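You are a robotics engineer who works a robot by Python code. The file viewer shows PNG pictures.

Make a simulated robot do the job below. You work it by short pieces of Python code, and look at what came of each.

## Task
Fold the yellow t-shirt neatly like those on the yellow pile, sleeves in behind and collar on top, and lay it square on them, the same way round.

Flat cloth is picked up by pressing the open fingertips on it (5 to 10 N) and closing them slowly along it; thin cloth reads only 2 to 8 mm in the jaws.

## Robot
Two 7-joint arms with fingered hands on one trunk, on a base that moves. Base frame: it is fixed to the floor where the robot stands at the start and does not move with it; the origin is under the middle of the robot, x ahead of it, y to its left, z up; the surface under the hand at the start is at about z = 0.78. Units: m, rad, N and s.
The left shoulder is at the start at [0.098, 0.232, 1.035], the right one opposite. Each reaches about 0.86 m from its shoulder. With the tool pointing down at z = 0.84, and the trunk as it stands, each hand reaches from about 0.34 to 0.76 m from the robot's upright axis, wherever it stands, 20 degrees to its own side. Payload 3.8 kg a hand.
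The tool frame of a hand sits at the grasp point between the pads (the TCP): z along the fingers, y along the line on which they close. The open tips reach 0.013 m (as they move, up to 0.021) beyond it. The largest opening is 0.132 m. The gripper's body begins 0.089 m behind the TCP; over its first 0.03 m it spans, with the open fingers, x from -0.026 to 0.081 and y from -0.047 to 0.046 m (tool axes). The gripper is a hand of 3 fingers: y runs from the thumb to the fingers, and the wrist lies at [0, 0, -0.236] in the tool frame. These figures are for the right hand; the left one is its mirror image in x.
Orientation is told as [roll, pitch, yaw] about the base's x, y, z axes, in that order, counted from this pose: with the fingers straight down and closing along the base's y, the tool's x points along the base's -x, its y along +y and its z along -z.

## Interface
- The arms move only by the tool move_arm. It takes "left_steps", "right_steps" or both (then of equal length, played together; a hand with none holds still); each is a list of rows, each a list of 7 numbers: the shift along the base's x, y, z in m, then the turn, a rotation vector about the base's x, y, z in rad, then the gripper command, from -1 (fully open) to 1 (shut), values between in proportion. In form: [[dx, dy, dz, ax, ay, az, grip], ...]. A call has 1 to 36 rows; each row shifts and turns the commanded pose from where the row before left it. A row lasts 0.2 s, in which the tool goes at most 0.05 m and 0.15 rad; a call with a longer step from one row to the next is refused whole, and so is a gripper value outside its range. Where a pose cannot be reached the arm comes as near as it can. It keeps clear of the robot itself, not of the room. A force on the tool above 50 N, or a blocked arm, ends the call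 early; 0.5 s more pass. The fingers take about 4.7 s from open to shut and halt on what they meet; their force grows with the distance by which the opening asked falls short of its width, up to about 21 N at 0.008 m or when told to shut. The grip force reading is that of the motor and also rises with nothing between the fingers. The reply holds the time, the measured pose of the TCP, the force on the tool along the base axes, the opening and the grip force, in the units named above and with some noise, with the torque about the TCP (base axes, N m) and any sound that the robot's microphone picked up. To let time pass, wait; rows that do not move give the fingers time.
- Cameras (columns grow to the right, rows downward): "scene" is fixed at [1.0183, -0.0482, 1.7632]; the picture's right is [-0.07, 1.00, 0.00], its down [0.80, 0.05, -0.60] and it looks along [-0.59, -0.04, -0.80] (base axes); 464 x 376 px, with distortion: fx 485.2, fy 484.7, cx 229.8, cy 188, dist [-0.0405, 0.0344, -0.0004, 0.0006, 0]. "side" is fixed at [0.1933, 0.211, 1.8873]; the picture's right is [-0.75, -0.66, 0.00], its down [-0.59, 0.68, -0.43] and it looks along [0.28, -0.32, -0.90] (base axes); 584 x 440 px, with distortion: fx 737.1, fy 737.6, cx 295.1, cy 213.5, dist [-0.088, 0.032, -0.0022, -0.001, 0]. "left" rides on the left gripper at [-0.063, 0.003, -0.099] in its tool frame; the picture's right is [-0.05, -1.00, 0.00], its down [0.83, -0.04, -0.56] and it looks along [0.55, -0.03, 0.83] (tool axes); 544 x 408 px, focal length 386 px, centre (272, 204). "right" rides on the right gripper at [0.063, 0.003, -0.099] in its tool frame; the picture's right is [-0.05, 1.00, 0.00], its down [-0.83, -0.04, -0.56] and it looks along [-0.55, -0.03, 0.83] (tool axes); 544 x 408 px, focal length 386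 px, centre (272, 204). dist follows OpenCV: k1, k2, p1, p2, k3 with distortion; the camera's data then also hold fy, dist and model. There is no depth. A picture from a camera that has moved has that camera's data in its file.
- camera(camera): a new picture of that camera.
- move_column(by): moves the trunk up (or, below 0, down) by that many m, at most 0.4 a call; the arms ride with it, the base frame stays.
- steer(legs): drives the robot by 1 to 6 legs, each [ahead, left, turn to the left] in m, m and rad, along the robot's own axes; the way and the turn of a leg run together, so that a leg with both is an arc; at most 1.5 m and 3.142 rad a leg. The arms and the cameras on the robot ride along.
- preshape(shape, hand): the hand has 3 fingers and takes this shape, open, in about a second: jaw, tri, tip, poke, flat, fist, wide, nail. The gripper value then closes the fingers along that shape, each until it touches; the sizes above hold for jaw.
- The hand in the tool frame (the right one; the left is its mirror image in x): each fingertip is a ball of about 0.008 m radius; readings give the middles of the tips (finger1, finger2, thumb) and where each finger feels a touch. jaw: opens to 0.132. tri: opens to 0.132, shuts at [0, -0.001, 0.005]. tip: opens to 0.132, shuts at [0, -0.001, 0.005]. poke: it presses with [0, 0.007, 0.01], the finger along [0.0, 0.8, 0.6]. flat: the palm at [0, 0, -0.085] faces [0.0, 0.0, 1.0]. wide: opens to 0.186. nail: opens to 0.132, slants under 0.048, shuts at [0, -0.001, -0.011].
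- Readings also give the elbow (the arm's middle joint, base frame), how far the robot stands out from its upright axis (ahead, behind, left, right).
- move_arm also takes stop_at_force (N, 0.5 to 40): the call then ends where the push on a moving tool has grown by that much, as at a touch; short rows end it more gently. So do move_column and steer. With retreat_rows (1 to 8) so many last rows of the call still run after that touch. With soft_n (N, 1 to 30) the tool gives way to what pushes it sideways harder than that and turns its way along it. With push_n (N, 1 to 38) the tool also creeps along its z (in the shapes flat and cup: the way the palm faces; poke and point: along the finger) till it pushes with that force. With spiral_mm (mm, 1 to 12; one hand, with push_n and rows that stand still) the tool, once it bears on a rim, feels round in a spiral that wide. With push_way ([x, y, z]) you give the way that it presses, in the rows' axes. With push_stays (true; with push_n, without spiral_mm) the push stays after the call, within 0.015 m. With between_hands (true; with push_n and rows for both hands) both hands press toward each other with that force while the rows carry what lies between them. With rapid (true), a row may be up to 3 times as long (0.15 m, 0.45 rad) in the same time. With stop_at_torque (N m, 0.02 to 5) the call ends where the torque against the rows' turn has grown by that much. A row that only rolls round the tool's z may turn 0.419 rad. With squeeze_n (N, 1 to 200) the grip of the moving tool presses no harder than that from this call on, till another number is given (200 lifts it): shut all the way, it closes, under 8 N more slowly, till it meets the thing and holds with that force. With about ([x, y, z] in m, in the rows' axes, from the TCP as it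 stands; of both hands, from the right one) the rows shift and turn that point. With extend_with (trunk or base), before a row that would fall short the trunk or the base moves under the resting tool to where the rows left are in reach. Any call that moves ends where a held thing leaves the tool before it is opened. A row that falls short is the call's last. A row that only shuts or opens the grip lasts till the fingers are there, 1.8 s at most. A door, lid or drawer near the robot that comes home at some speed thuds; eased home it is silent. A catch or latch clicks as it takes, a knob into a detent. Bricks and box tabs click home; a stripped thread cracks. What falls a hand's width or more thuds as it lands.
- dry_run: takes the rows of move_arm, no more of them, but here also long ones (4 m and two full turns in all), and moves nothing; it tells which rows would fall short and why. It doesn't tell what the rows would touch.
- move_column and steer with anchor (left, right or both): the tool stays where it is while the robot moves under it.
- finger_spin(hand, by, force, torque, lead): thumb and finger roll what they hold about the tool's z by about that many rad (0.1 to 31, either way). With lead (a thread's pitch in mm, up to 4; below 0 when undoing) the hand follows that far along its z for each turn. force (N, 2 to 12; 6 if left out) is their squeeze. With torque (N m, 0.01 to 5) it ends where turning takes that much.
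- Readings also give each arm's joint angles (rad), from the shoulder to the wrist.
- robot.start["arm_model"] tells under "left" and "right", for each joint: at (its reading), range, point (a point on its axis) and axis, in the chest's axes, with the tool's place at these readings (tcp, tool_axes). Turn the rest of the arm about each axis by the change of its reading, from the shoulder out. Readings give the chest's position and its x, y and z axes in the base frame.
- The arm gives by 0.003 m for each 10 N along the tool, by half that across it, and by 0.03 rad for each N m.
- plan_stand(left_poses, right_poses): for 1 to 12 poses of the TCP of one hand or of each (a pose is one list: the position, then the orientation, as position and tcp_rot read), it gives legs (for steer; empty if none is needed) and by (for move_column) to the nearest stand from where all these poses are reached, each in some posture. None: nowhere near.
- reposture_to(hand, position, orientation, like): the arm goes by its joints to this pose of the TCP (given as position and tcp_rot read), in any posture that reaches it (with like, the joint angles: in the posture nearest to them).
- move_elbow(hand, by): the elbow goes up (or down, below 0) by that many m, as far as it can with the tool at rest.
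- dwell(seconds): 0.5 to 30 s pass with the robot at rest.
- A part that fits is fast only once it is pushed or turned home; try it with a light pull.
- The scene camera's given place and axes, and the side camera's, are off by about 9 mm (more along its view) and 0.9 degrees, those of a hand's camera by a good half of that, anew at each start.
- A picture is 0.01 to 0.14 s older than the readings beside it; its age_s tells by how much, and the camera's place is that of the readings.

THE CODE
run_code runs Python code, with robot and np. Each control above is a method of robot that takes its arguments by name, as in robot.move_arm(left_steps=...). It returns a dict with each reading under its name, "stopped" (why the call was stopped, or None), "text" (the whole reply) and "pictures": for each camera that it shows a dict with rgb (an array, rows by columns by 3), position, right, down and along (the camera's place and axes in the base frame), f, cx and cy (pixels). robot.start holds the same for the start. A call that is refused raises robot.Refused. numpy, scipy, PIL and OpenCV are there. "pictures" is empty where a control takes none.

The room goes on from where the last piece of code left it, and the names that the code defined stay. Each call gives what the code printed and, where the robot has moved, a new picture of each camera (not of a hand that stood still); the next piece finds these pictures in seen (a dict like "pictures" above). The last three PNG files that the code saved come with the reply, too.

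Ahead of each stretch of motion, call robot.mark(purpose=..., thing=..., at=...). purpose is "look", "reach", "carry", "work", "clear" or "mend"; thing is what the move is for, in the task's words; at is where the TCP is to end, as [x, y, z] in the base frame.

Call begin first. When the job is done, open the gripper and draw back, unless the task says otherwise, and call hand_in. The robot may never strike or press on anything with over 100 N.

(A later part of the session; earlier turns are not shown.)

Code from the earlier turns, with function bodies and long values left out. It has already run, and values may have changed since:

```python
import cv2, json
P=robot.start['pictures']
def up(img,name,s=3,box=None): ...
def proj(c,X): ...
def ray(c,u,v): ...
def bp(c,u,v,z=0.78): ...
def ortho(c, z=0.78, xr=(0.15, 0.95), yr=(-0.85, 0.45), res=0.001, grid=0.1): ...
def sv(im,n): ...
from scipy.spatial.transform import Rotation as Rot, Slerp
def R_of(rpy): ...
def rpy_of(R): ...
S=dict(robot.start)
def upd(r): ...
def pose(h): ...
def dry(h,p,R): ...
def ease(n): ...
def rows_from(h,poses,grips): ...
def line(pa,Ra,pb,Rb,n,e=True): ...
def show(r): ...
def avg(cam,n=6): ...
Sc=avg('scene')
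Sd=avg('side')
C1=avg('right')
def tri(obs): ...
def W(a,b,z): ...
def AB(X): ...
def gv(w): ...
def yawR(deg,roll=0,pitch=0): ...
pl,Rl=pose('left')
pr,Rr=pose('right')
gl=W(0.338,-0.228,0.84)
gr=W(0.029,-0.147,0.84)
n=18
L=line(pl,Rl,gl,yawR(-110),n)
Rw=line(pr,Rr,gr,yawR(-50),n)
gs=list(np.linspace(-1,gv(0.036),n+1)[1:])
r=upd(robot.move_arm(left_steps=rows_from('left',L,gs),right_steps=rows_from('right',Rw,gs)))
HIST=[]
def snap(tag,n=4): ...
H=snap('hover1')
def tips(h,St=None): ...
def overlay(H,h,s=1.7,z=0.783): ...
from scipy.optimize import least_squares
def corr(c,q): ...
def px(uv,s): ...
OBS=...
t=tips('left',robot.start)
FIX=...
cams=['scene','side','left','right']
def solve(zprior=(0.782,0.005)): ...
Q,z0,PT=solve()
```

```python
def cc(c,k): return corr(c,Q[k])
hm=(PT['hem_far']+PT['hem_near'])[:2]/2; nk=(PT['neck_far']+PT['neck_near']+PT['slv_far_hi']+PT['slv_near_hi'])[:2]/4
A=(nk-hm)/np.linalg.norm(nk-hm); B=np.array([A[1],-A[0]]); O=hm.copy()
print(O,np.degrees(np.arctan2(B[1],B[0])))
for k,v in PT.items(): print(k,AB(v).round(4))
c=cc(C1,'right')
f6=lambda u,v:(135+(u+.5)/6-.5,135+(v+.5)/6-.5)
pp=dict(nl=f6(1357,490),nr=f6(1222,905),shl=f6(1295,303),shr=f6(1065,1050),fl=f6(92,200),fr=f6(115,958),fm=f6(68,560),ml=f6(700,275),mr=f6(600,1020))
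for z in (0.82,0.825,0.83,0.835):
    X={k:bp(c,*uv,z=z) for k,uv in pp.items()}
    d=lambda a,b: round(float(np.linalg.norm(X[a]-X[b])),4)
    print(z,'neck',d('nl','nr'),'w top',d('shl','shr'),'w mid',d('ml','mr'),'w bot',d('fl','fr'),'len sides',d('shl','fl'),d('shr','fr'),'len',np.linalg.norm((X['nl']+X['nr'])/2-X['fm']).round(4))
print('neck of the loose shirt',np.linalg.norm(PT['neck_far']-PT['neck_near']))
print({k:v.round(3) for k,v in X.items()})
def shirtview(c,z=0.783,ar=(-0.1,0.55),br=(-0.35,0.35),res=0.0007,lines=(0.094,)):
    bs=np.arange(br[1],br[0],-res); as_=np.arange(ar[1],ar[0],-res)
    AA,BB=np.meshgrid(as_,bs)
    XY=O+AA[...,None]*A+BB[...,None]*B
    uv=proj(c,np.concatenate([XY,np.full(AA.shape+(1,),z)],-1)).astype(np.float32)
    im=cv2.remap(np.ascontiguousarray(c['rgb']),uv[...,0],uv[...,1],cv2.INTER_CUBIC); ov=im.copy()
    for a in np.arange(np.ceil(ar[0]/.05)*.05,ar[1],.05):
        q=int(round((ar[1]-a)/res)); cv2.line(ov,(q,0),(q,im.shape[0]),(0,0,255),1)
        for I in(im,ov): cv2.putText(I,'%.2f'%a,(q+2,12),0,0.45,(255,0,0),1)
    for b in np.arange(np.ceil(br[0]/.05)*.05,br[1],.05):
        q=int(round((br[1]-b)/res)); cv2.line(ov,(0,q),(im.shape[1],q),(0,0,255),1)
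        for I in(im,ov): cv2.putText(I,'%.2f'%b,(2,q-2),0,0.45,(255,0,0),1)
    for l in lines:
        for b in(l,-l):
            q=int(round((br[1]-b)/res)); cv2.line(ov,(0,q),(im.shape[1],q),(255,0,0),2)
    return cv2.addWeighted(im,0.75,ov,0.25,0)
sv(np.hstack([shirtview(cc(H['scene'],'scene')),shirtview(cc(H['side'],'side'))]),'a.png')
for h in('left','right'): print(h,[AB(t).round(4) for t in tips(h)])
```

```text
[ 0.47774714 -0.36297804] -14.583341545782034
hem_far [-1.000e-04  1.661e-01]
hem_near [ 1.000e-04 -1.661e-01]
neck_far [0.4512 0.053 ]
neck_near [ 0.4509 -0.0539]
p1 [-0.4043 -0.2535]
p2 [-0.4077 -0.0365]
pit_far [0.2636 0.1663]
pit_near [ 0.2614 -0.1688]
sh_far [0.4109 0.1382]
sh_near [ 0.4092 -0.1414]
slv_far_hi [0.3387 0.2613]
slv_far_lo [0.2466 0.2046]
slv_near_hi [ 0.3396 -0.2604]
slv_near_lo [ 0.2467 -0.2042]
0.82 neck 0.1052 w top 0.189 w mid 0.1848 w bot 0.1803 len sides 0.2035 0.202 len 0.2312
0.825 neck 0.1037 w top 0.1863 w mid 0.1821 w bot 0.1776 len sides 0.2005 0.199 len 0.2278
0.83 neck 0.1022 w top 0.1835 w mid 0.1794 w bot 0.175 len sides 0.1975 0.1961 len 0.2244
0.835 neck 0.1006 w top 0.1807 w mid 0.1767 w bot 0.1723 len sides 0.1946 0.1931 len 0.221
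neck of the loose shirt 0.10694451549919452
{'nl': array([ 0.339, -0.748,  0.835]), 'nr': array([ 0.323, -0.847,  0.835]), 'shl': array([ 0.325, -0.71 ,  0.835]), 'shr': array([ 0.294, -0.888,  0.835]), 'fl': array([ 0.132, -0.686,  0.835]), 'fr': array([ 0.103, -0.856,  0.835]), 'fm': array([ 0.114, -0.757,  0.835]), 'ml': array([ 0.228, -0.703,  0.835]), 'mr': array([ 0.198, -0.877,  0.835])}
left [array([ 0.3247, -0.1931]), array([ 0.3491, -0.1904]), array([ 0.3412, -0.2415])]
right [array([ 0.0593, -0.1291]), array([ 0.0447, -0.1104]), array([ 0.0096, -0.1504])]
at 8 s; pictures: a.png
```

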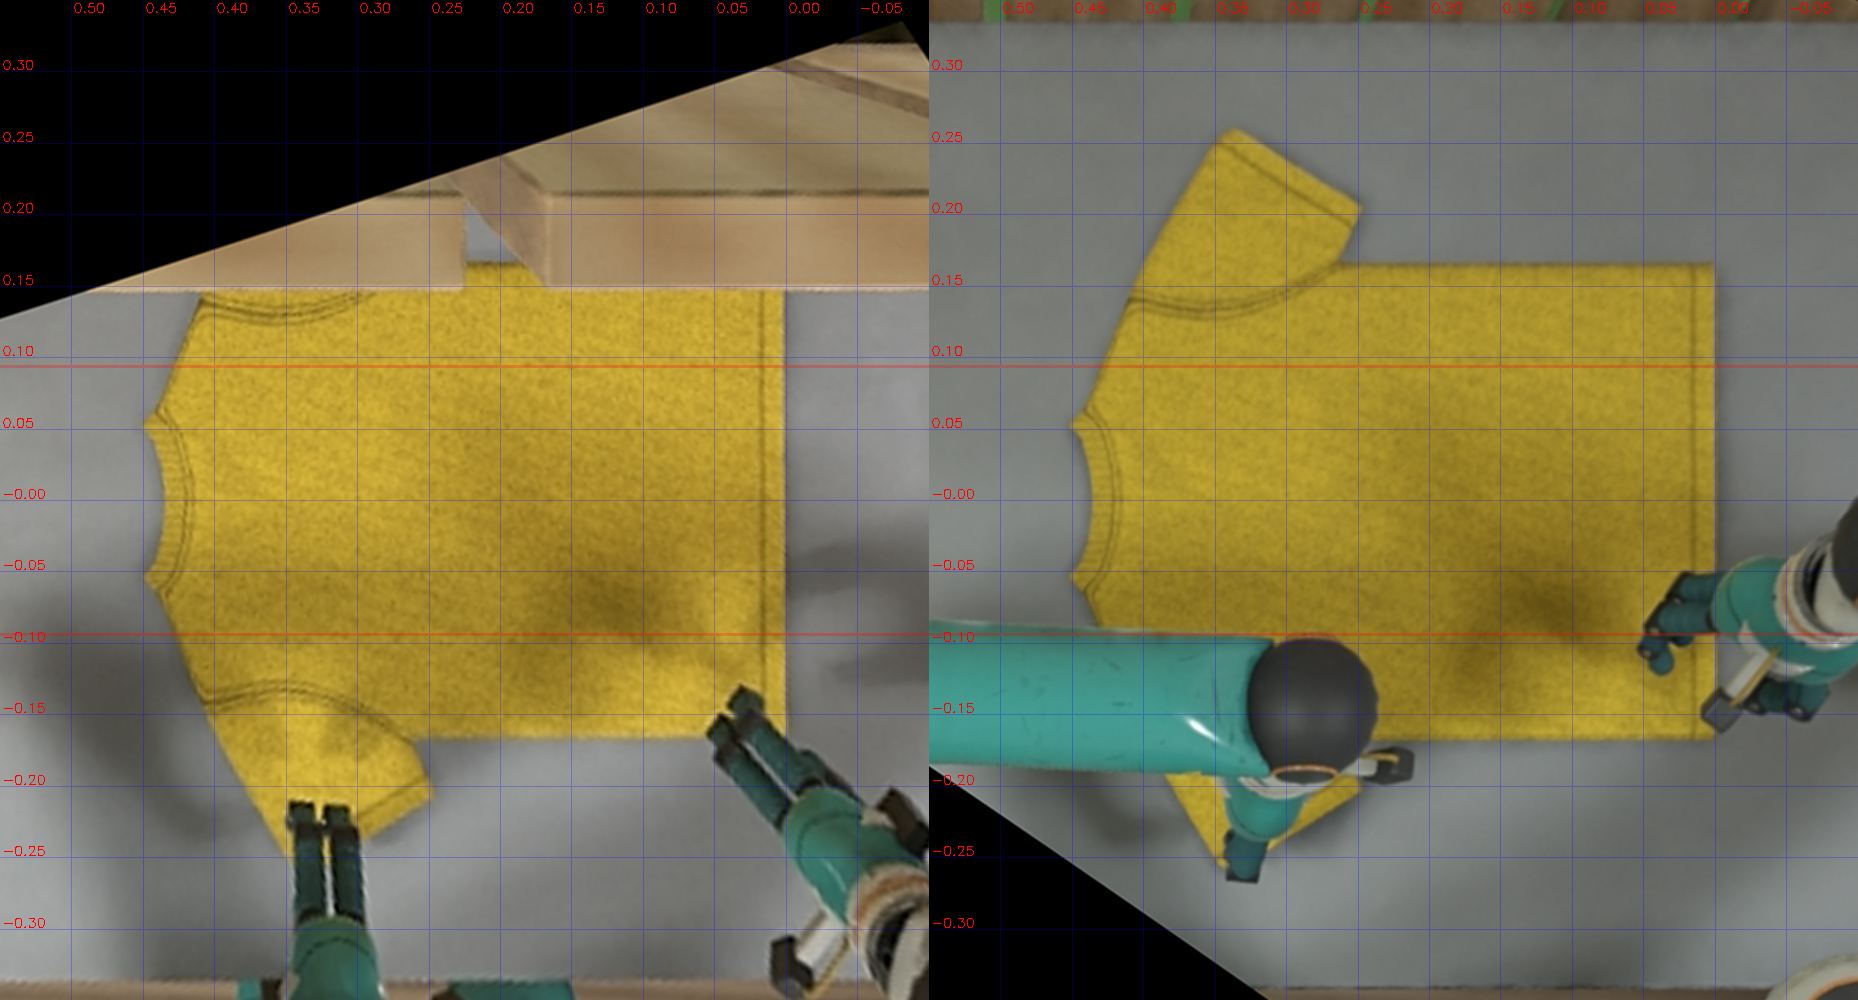

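```python
def go(L=None,Rr=None,gl=None,gr=None,**kw):
    a={}
    if L is not None: a['left_steps']=rows_from('left',L,gl if hasattr(gl,'__len__') else [gl]*len(L))
    if Rr is not None: a['right_steps']=rows_from('right',Rr,gr if hasattr(gr,'__len__') else [gr]*len(Rr))
    return upd(robot.move_arm(**a,**kw))
def hands(H,name='a.png',s=1.7):
    sv(np.hstack([cv2.resize(H[k]['rgb'],None,fx=s,fy=s,interpolation=cv2.INTER_CUBIC) for k in ['left','right']]),name)
def tops(H,name='b.png',**k):
    sv(np.hstack([shirtview(cc(H['scene'],'scene'),lines=(0.091,),**k),shirtview(cc(H['side'],'side'),lines=(0.091,),**k)]),name)
pl,Rl=pose('left'); pr,Rr=pose('right')
al=AB(pl)+[-0.001,-0.008]; ar=AB(pr)+[-0.002,-0.008]
g0=gv(0.036)
robot.mark(purpose='reach',thing='yellow t-shirt, near sleeve and near hem corner',at=list(W(*al,0.795)))
r=go(line(pl,Rl,W(*al,0.804),yawR(-110),4),line(pr,Rr,W(*ar,0.804),yawR(-50),4),g0,g0); show(r)
r=upd(robot.move_arm(left_steps=[[0,0,0,0,0,0,g0]]*6,right_steps=[[0,0,0,0,0,0,g0]]*6,push_n=6)); print(r['text'])
H=snap('press1'); hands(H)
```

```text
stopped None; time_s 8.9; left_position [0.3436, 0.0212, 0.8044]; left_tcp_rot [-0.002, -0.007, -1.923]; left_contact_force [0.2, 0.1, 0.2]; left_width 0.0365; left_finger_force 0.1; right_position [0.3467, -0.299, 0.8043]; right_tcp_rot [0.007, 0.002, -0.876]; right_contact_force [0.1, -0.2, 0.3]; right_width 0.0365; right_finger_force 0.1; robot x, y, heading [0.0017, 0.0006, 0.001]; 
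time_s: 10.4
left_position: [0.3443, 0.0209, 0.7967]
left_tcp_rot: [0.005, -0.007, -1.922]
left_contact_force: [0.7, 1.0, 6.5]
left_mean force: [0.37, 0.33, 2.45]
left_torque: [-0.08, -0.15, 0.03]
left_width: 0.0365
left_finger_force: 0.2
left_shape: jaw
left_fingertips: [[-0.0124, 0.0259, 0.0052], [0.0119, 0.0264, 0.0042], [-0.0004, -0.0277, 0.0045]]
left_joint angles: [2.084, 0.803, -1.339, 2.243, -1.525, 1.503, -1.593]
left_elbow: [0.4121, 0.3129, 1.049]
right_position: [0.3467, -0.299, 0.7942]
right_tcp_rot: [0.009, 0.0, -0.876]
right_contact_force: [-0.1, -0.5, 5.7]
right_mean force: [0.27, -0.18, 1.12]
right_torque: [0.04, -0.03, -0.01]
right_width: 0.0368
right_finger_force: 0.0
right_shape: jaw
right_fingertips: [[0.0117, 0.0263, 0.0049], [-0.012, 0.0253, 0.0057], [-0.0001, -0.0266, 0.0043]]
right_joint angles: [1.545, 1.859, -1.023, 2.482, 1.686, -1.339, 0.368]
right_elbow: [0.1781, -0.54, 1.0928]
left joints allow a turn about the tool's z of: [1.396, -4.538]
right joints allow a turn about the tool's z of: [2.618, -3.316]
trunk travel left (down, up): [-0.323, 0.159]
robot x, y, heading: [0.0017, 0.0006, 0.001]
stands out: [0.47, 0.28, 0.38, 0.61]
chest position: [0.0515, 0.0002, 1.02]
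chest axes: [[0.8548, -0.0001, -0.5189], [0.0, 1.0, -0.0002], [0.5189, 0.0001, 0.8548]]
at 10 s; pictures: scene, right, left, side, a.png
```

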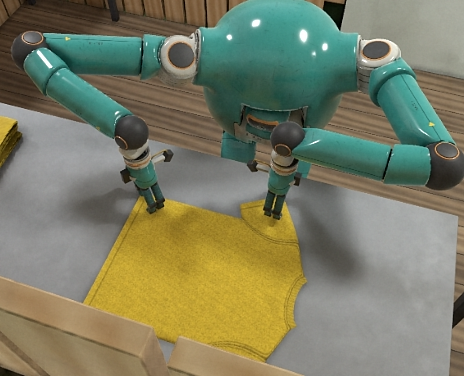

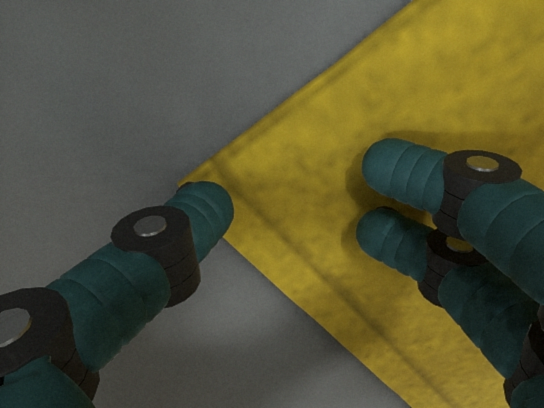

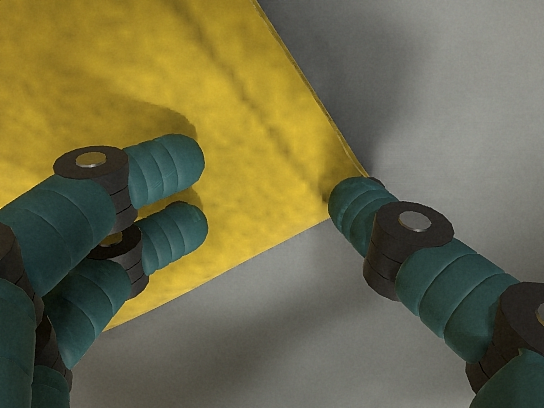

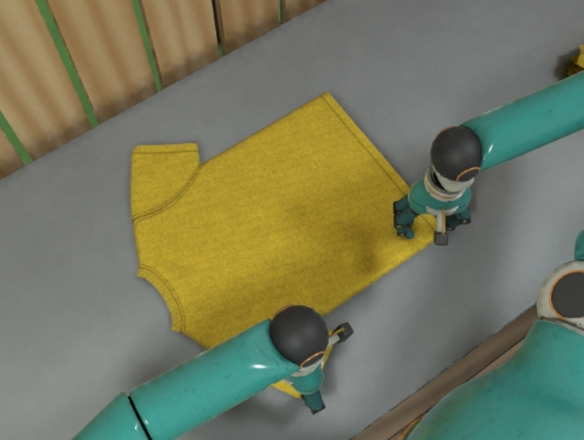

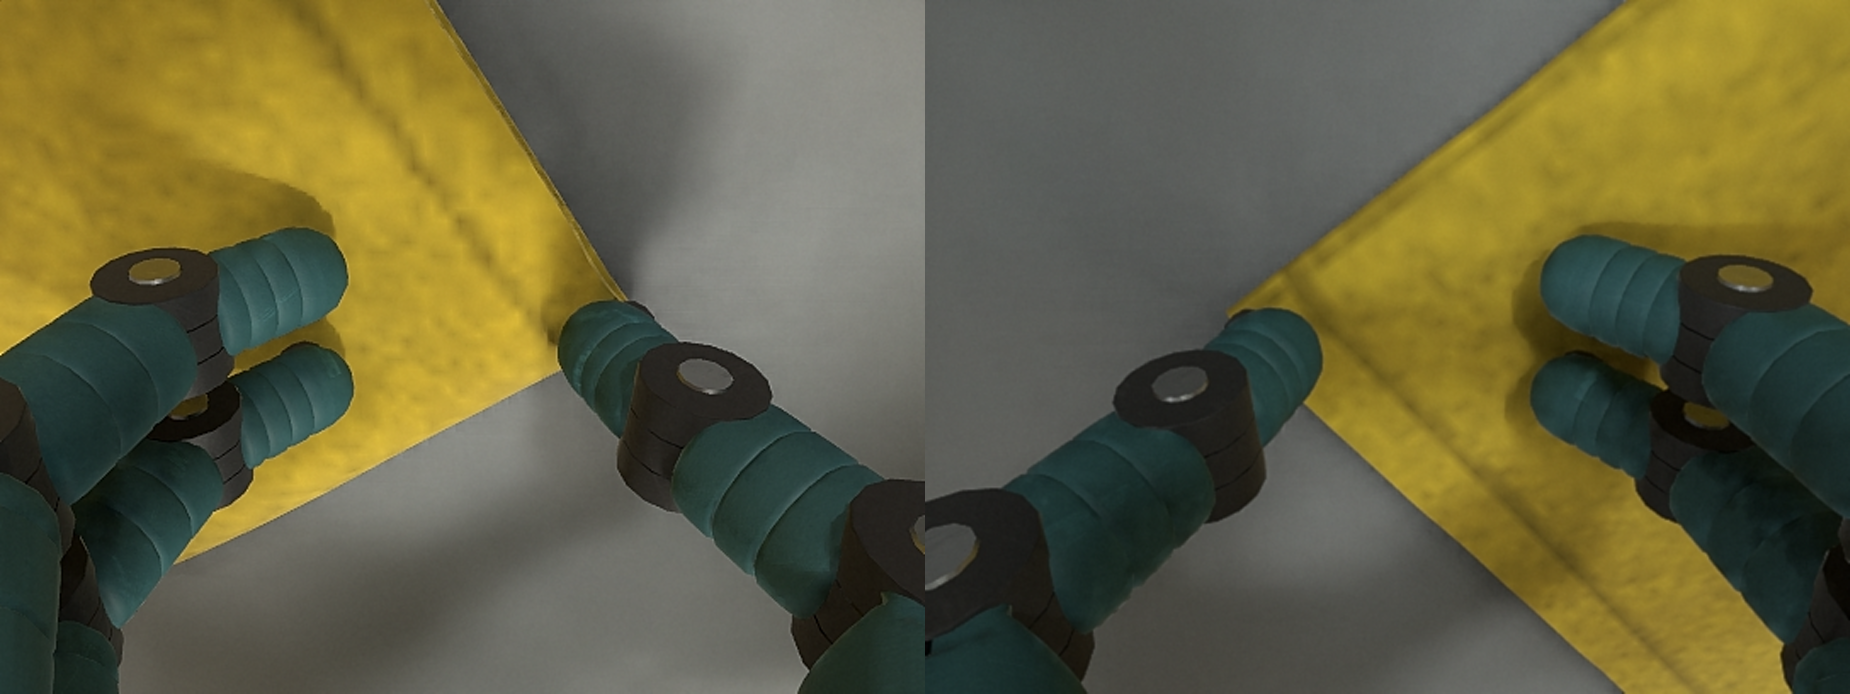

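```python
def pinch(hs,w0,shift=0.45,push=7,n=9,extra=3):
    a={}
    for h in hs:
        p,R=pose(h); y=R[:,1].copy(); y[2]=0; y/=np.linalg.norm(y)
        sh=shift[h] if isinstance(shift,dict) else shift
        ww=w0[h] if isinstance(w0,dict) else w0
        ws=np.linspace(ww,0,n+1)[1:]
        a[h+'_steps']=[[*(y*sh*ww/n),0,0,0,gv(w)] for w in ws]+[[0,0,0,0,0,0,1]]*extra
    return upd(robot.move_arm(**a,push_n=push))
robot.mark(purpose='work',thing='yellow t-shirt, pinch up near sleeve and hem corner',at=list(pose('left')[0]))
r=pinch(['left','right'],0.036); print(r['text'])
H=snap('pinch1'); hands(H); tops(H)
```

```text
time_s: 13.0
left_position: [0.3582, 0.0157, 0.7943]
left_tcp_rot: [-0.002, -0.007, -1.923]
left_contact_force: [-1.8, 0.7, 8.1]
left_mean force: [-1.58, 0.6, 7.53]
left_torque: [-0.05, -0.04, 0.0]
left_width: 0.007
left_finger_force: 20.6
left_shape: jaw
left_fingertips: [[-0.0117, 0.0059, 0.0029], [0.0118, 0.0068, 0.0033], [0.0005, -0.0069, 0.0009]]
left_joint angles: [2.077, 0.792, -1.34, 2.183, -1.527, 1.504, -1.646]
left_elbow: [0.413, 0.311, 1.0459]
right_position: [0.3588, -0.2883, 0.7921]
right_tcp_rot: [0.007, 0.0, -0.876]
right_contact_force: [-0.7, -1.1, 6.9]
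right_mean force: [-0.85, -1.08, 6.83]
right_torque: [0.02, 0.04, 0.01]
right_width: 0.0102
right_finger_force: 20.6
right_shape: jaw
right_fingertips: [[0.0123, 0.01, 0.0032], [-0.0121, 0.0081, 0.003], [0.0002, -0.0072, 0.0004]]
right_joint angles: [1.553, 1.78, -1.014, 2.449, 1.667, -1.379, 0.405]
right_elbow: [0.1991, -0.537, 1.0799]
left joints allow a turn about the tool's z of: [1.222, -4.538]
right joints allow a turn about the tool's z of: [2.443, -3.316]
trunk travel left (down, up): [-0.323, 0.159]
robot x, y, heading: [0.0017, 0.0006, 0.001]
stands out: [0.47, 0.28, 0.37, 0.61]
chest position: [0.0513, 0.0002, 1.0201]
chest axes: [[0.855, -0.0001, -0.5186], [0.0, 1.0, -0.0002], [0.5186, 0.0002, 0.855]]
at 13 s; pictures: scene, right, left, side, a.png, b.png
```

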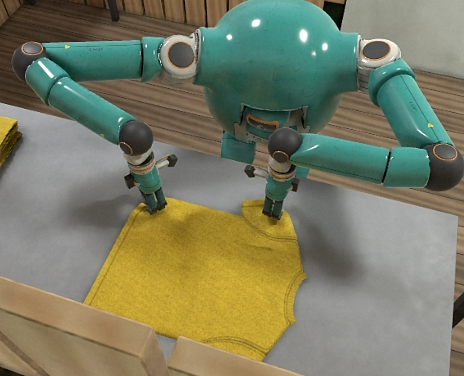

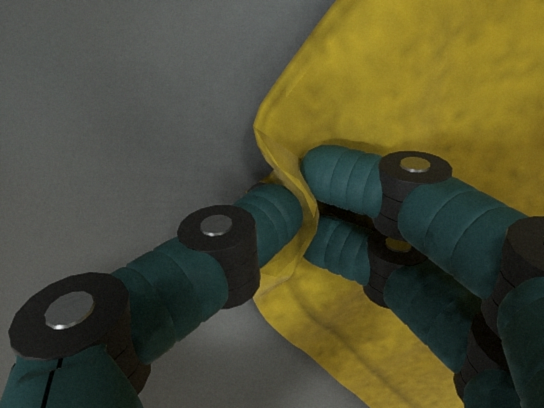

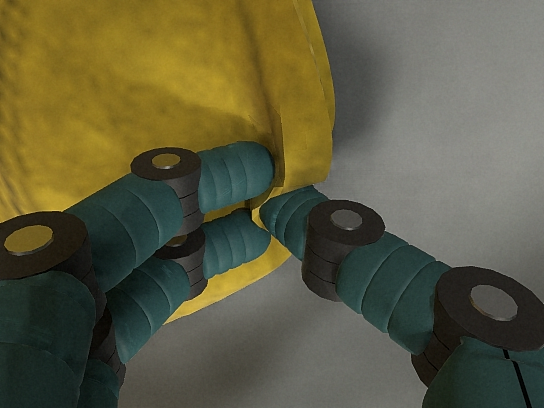

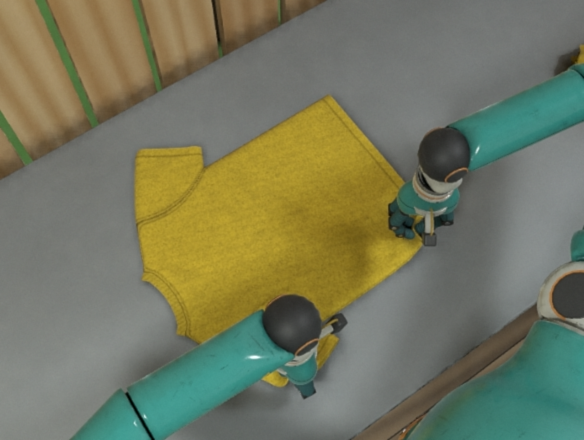

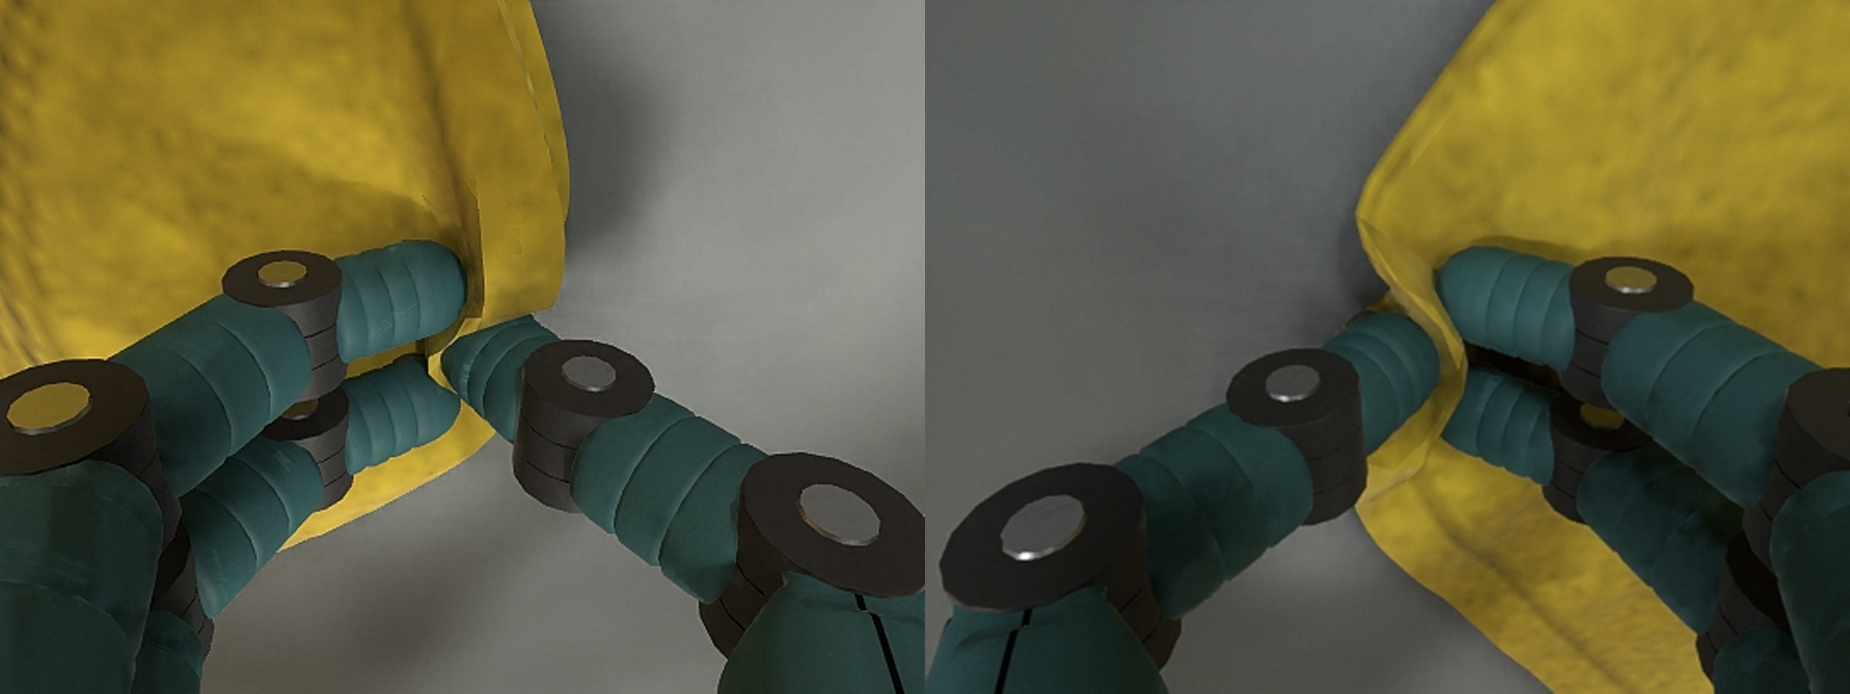

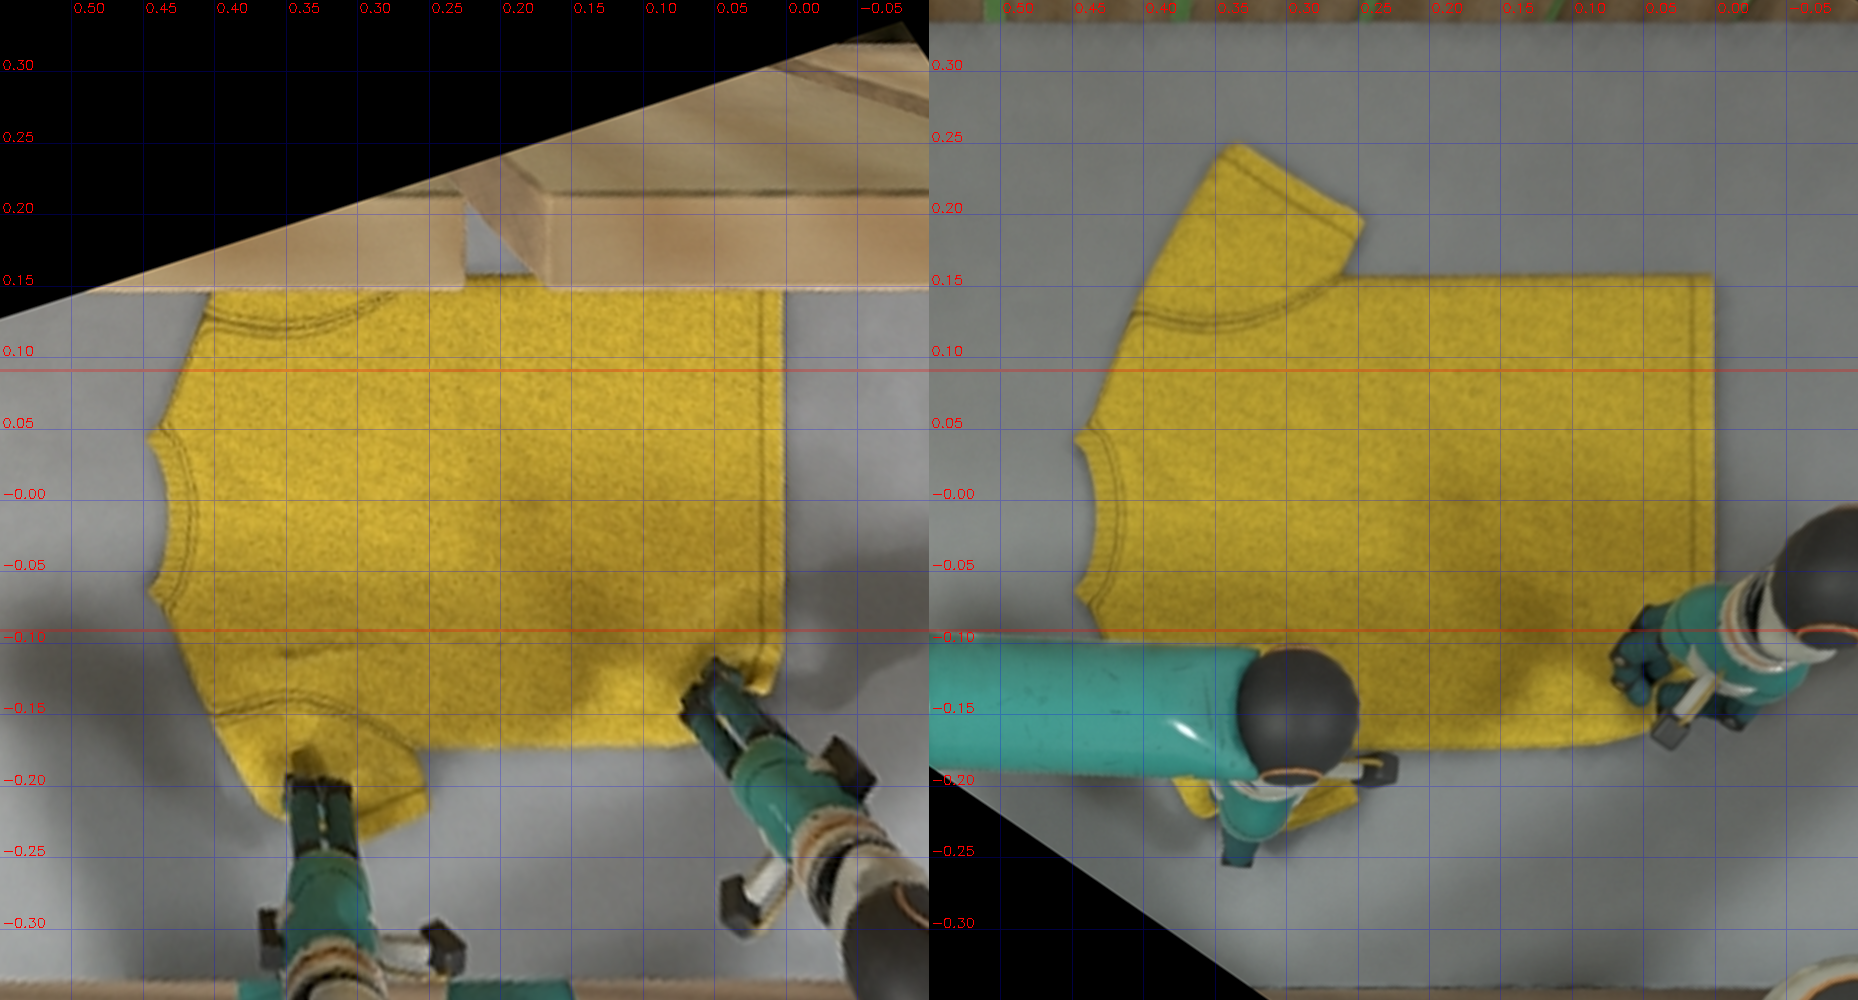

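```python
def Rax(v,deg):
    v=np.array([*v,0.]) if len(v)==2 else np.array(v,float)
    return Rot.from_rotvec(v/np.linalg.norm(v)*np.radians(deg)).as_matrix()
def arc(h,a1,b1,z1,zap,yaw0,yaw1,tilt0,tilt1,n):
    p,R=pose(h); a0,b0=AB(p); out=[]
    for s in ease(n)[1:]:
        th=np.pi*s; u=(1-np.cos(th))/2
        zb=p[2]+(z1-p[2])*u
        z=zb+(zap-(p[2]+z1)/2)*np.sin(th)
        out.append((W(a0+(a1-a0)*u,b0+(b1-b0)*u,z),Rax(A,tilt0+(tilt1-tilt0)*s)@yawR(yaw0+(yaw1-yaw0)*s)))
    return out
print(AB(pose('left')[0]),AB(pose('right')[0]))
for tl,tr in((15,35),(22,45),(10,25)):
    L=arc('left',0.336,0.011,0.808,0.885,-110,-100,0,tl,22); Rw=arc('right',0.042,-0.062,0.806,0.832,-50,-112,0,tr,22)
    print(tl,tr,robot.dry_run(left_steps=rows_from('left',L,[1]*22),right_steps=rows_from('right',Rw,[1]*22))['text'])
```

```text
[ 0.33637742 -0.21104221] [ 0.04232263 -0.13391799]
15 35 every row is in reach
left fingertips at the last pose, as now bent (base frame): [[0.577, -0.053, 0.801], [0.581, -0.029, 0.801], [0.567, -0.039, 0.806]]
right fingertips at the last pose, as now bent (base frame): [[0.438, -0.298, 0.794], [0.429, -0.32, 0.797], [0.423, -0.304, 0.806]]
22 45 left hand would fall short: row 20, 21 (row 20: the arm is stretched; short by 0.01 m and 0.017 rad; the last pose is in reach with the trunk moved by -0.1 m; with extend_with the robot looks for a place from which the rows are in reach)
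left fingertips at the last pose, as now bent (base frame): [[0.576, -0.053, 0.8], [0.58, -0.029, 0.801], [0.567, -0.039, 0.807]]
right fingertips at the last pose, as now bent (base frame): [[0.437, -0.297, 0.793], [0.428, -0.32, 0.796], [0.424, -0.304, 0.807]]
10 25 every row is in reach
left fingertips at the last pose, as now bent (base frame): [[0.577, -0.053, 0.801], [0.581, -0.029, 0.801], [0.567, -0.039, 0.806]]
right fingertips at the last pose, as now bent (base frame): [[0.44, -0.298, 0.796], [0.43, -0.32, 0.797], [0.423, -0.304, 0.805]]
at 13 s; pictures: scene, side
```

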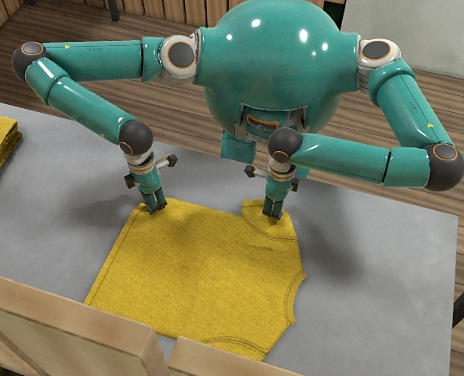

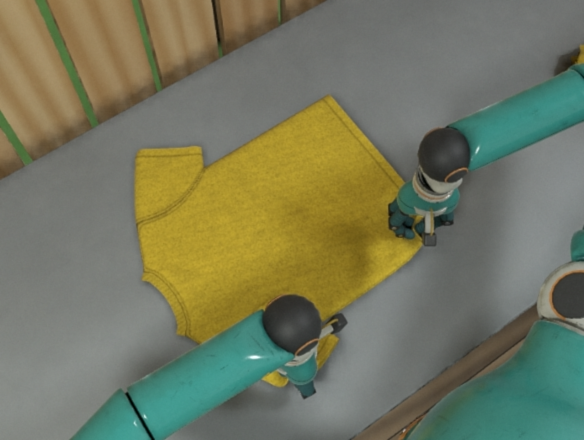

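```python
L=arc('left',0.336,0.011,0.808,0.885,-110,-100,0,15,22); Rw=arc('right',0.042,-0.062,0.806,0.832,-50,-112,0,35,22)
robot.mark(purpose='work',thing='yellow t-shirt, fold near side and sleeve in',at=list(L[-1][0]))
r=go(L[:13],Rw[:13],1,1); show(r)
H=snap('arc1'); hands(H); tops(H)
```

```text
stopped None; time_s 16.1; left_position [0.5048, -0.0225, 0.879]; left_tcp_rot [-0.162, 0.0, -1.812]; left_contact_force [0.2, 0.5, 0.1]; left_width 0.0045; left_finger_force 20.9; right_position [0.4069, -0.3006, 0.8292]; right_tcp_rot [-0.368, 0.105, -1.56]; right_contact_force [0.2, 0.2, 0.3]; right_width 0.0048; right_finger_force 21.1; robot x, y, heading [0.0018, 0.0006, 0.001];
at 17 s; pictures: scene, right, left, side, a.png, b.png
```

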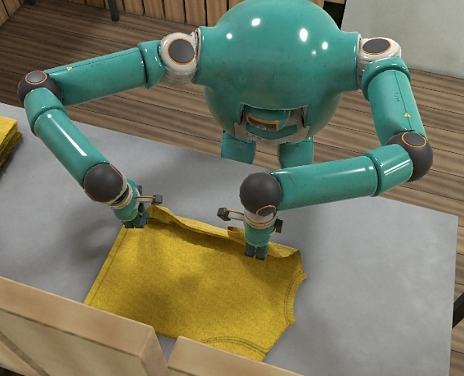

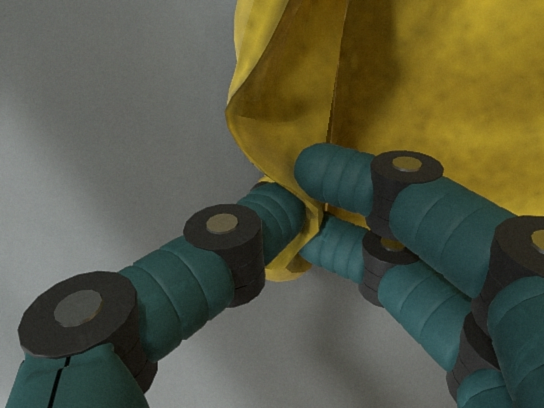

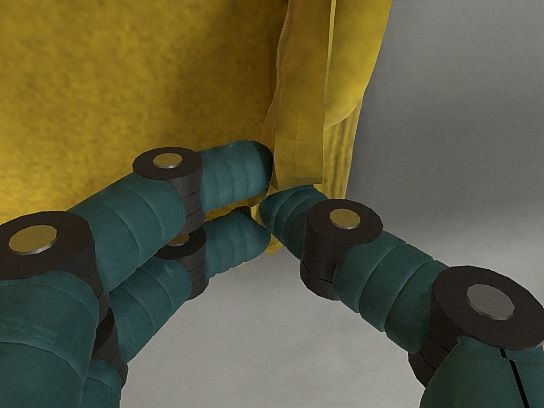

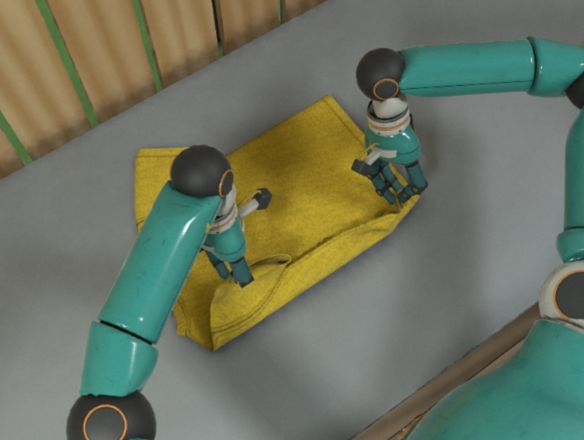

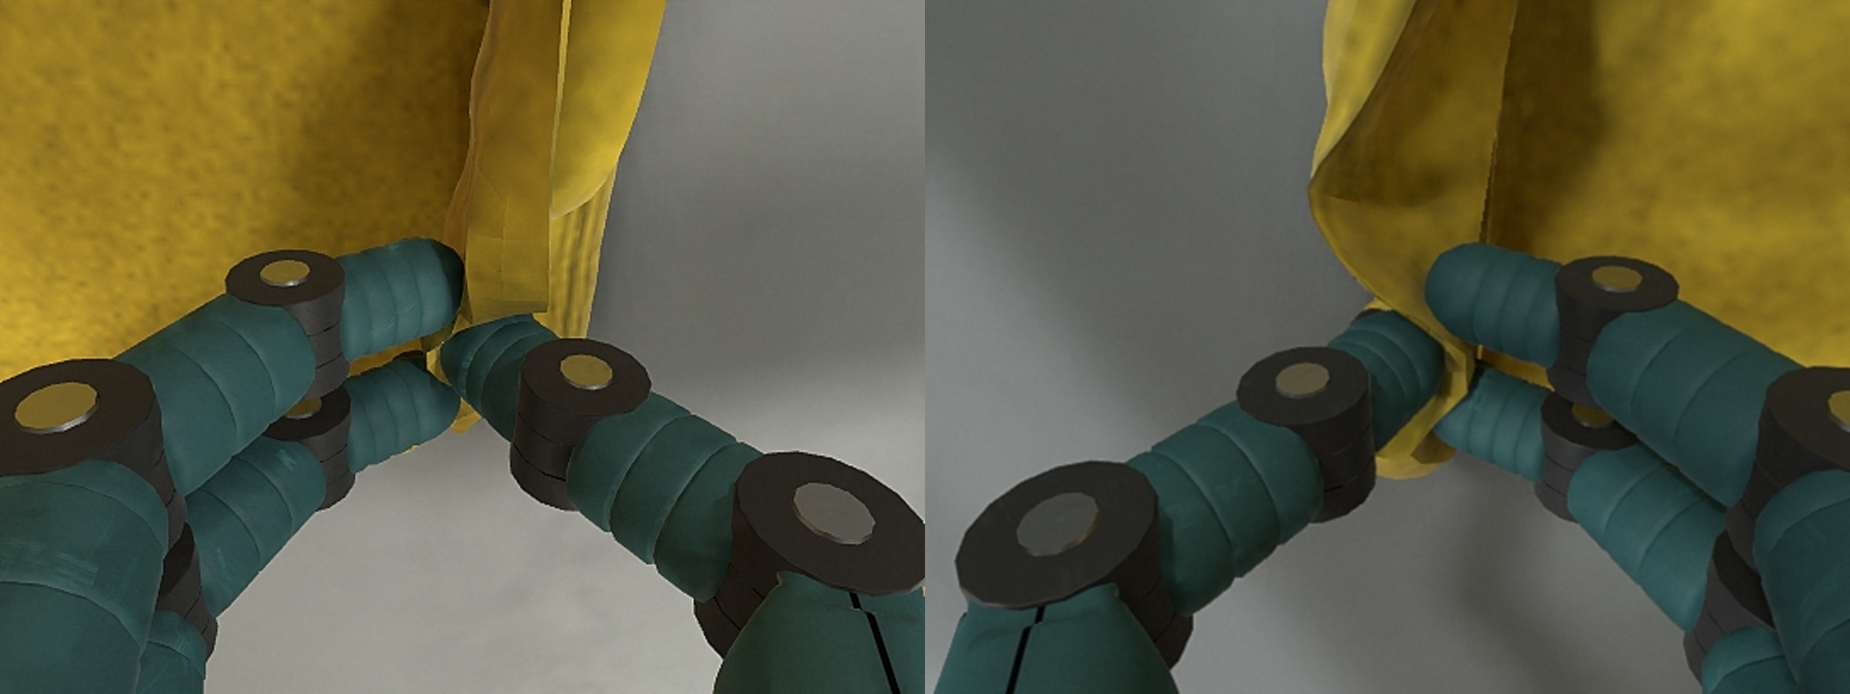

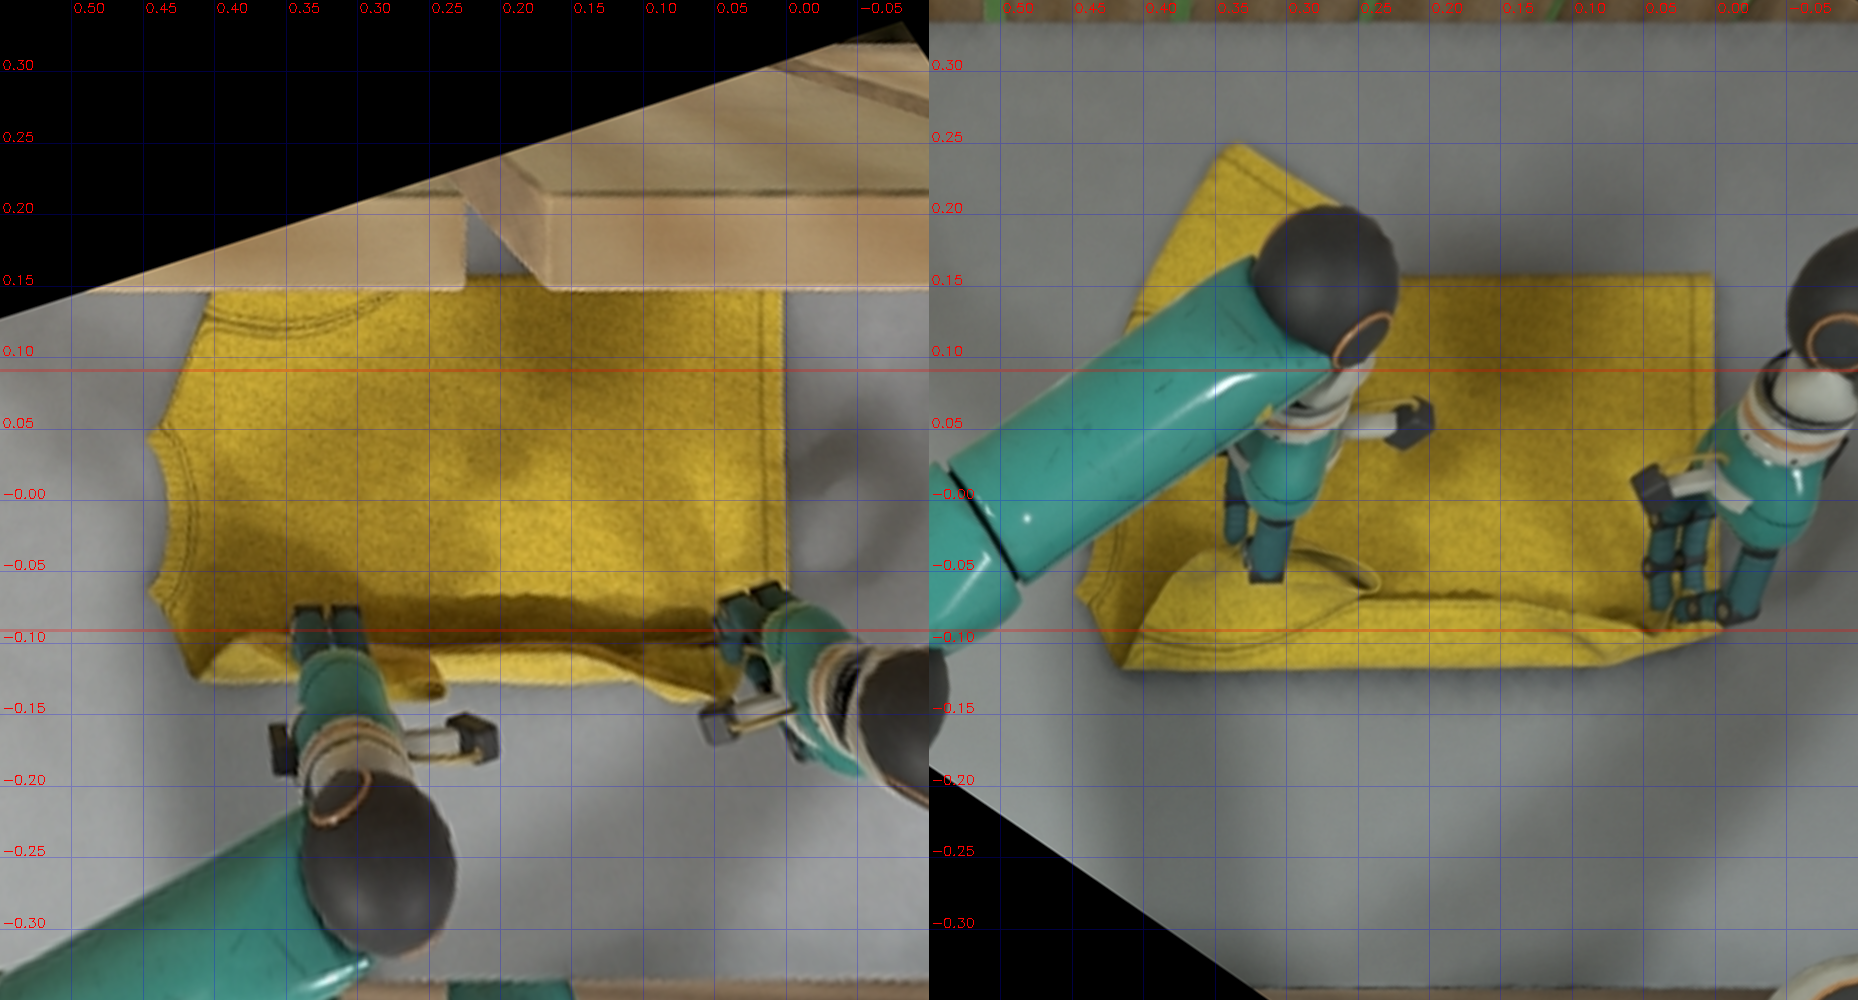

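```python
up(H['side']['rgb'],'a.png',7,(290,130,450,290)); up(H['scene']['rgb'],'b.png',7,(100,170,320,290))
print(AB(pose('left')[0]),AB(pose('right')[0]))
```

```text
[ 0.33632025 -0.059547  ] [ 0.04252991 -0.08427066]
at 17 s; pictures: a.png, b.png
```

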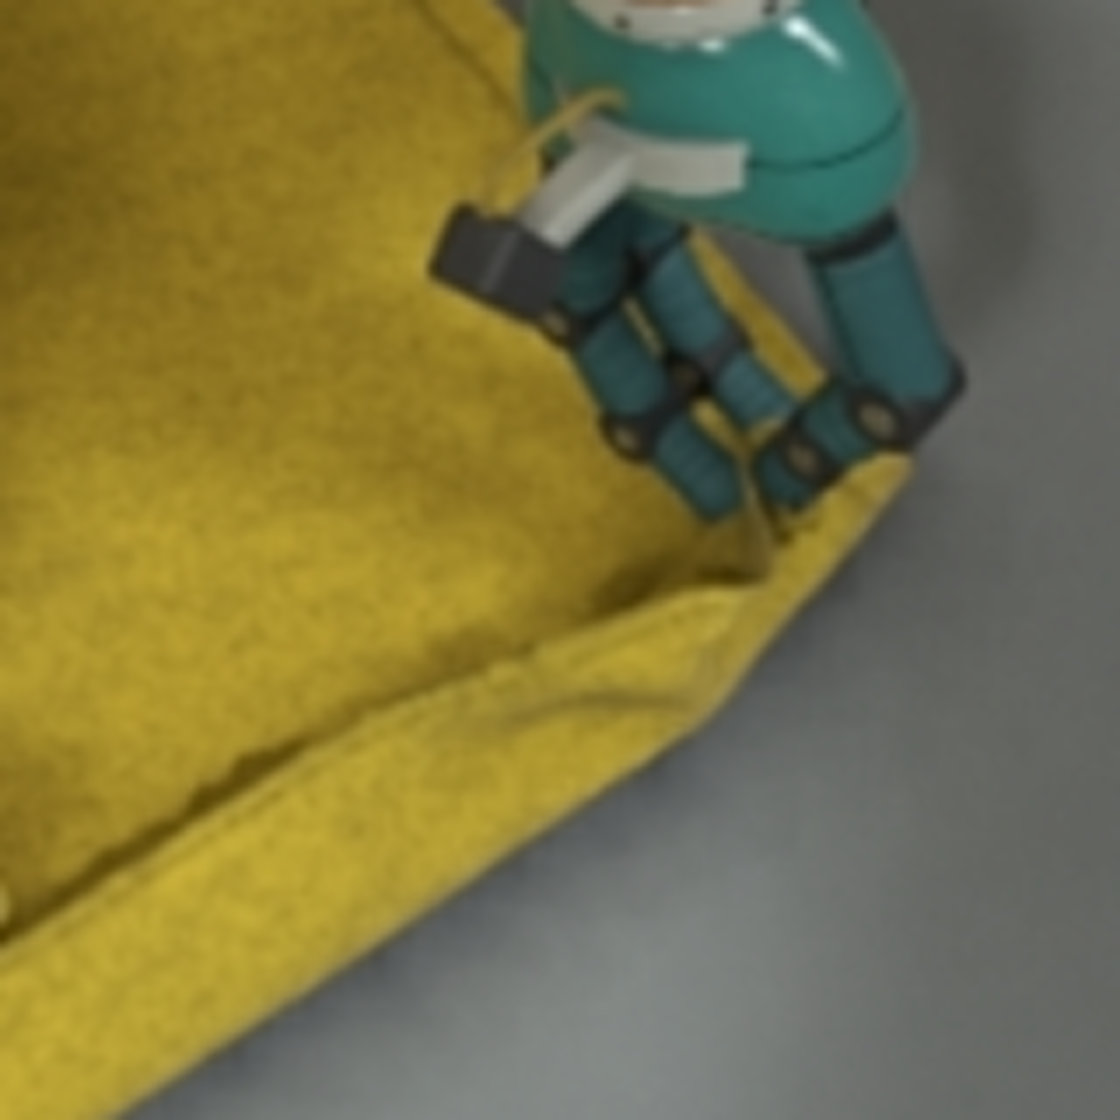

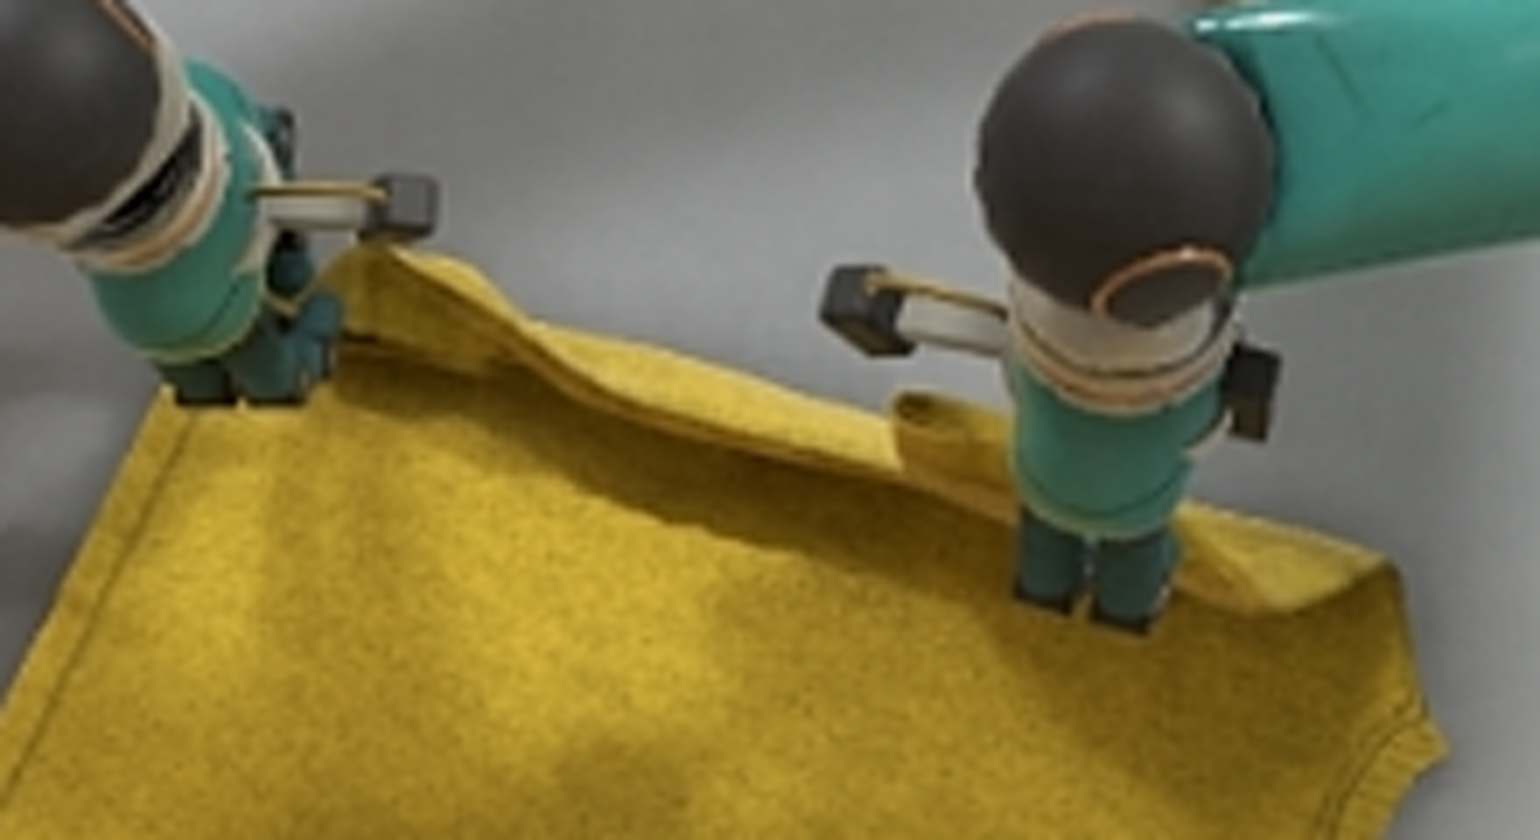

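```python
r=go(L[13:],Rw[13:],1,1); show(r)
H=snap('arc1end'); hands(H); tops(H); up(H['side']['rgb'],'c.png',4,(120,80,460,380))
```

```text
stopped None; time_s 19.1; left_position [0.5729, -0.0405, 0.8084]; left_tcp_rot [-0.26, 0.026, -1.747]; left_contact_force [0.0, 0.7, 0.3]; left_width 0.0045; left_finger_force 21.5; right_position [0.4281, -0.3069, 0.8061]; right_tcp_rot [-0.604, -0.075, -1.927]; right_contact_force [0.1, 0.0, 0.3]; right_width 0.0048; right_finger_force 21.1; robot x, y, heading [0.0017, 0.0006, 0.001];
at 19 s; pictures: scene, right, left, side, a.png, b.png, c.png
```

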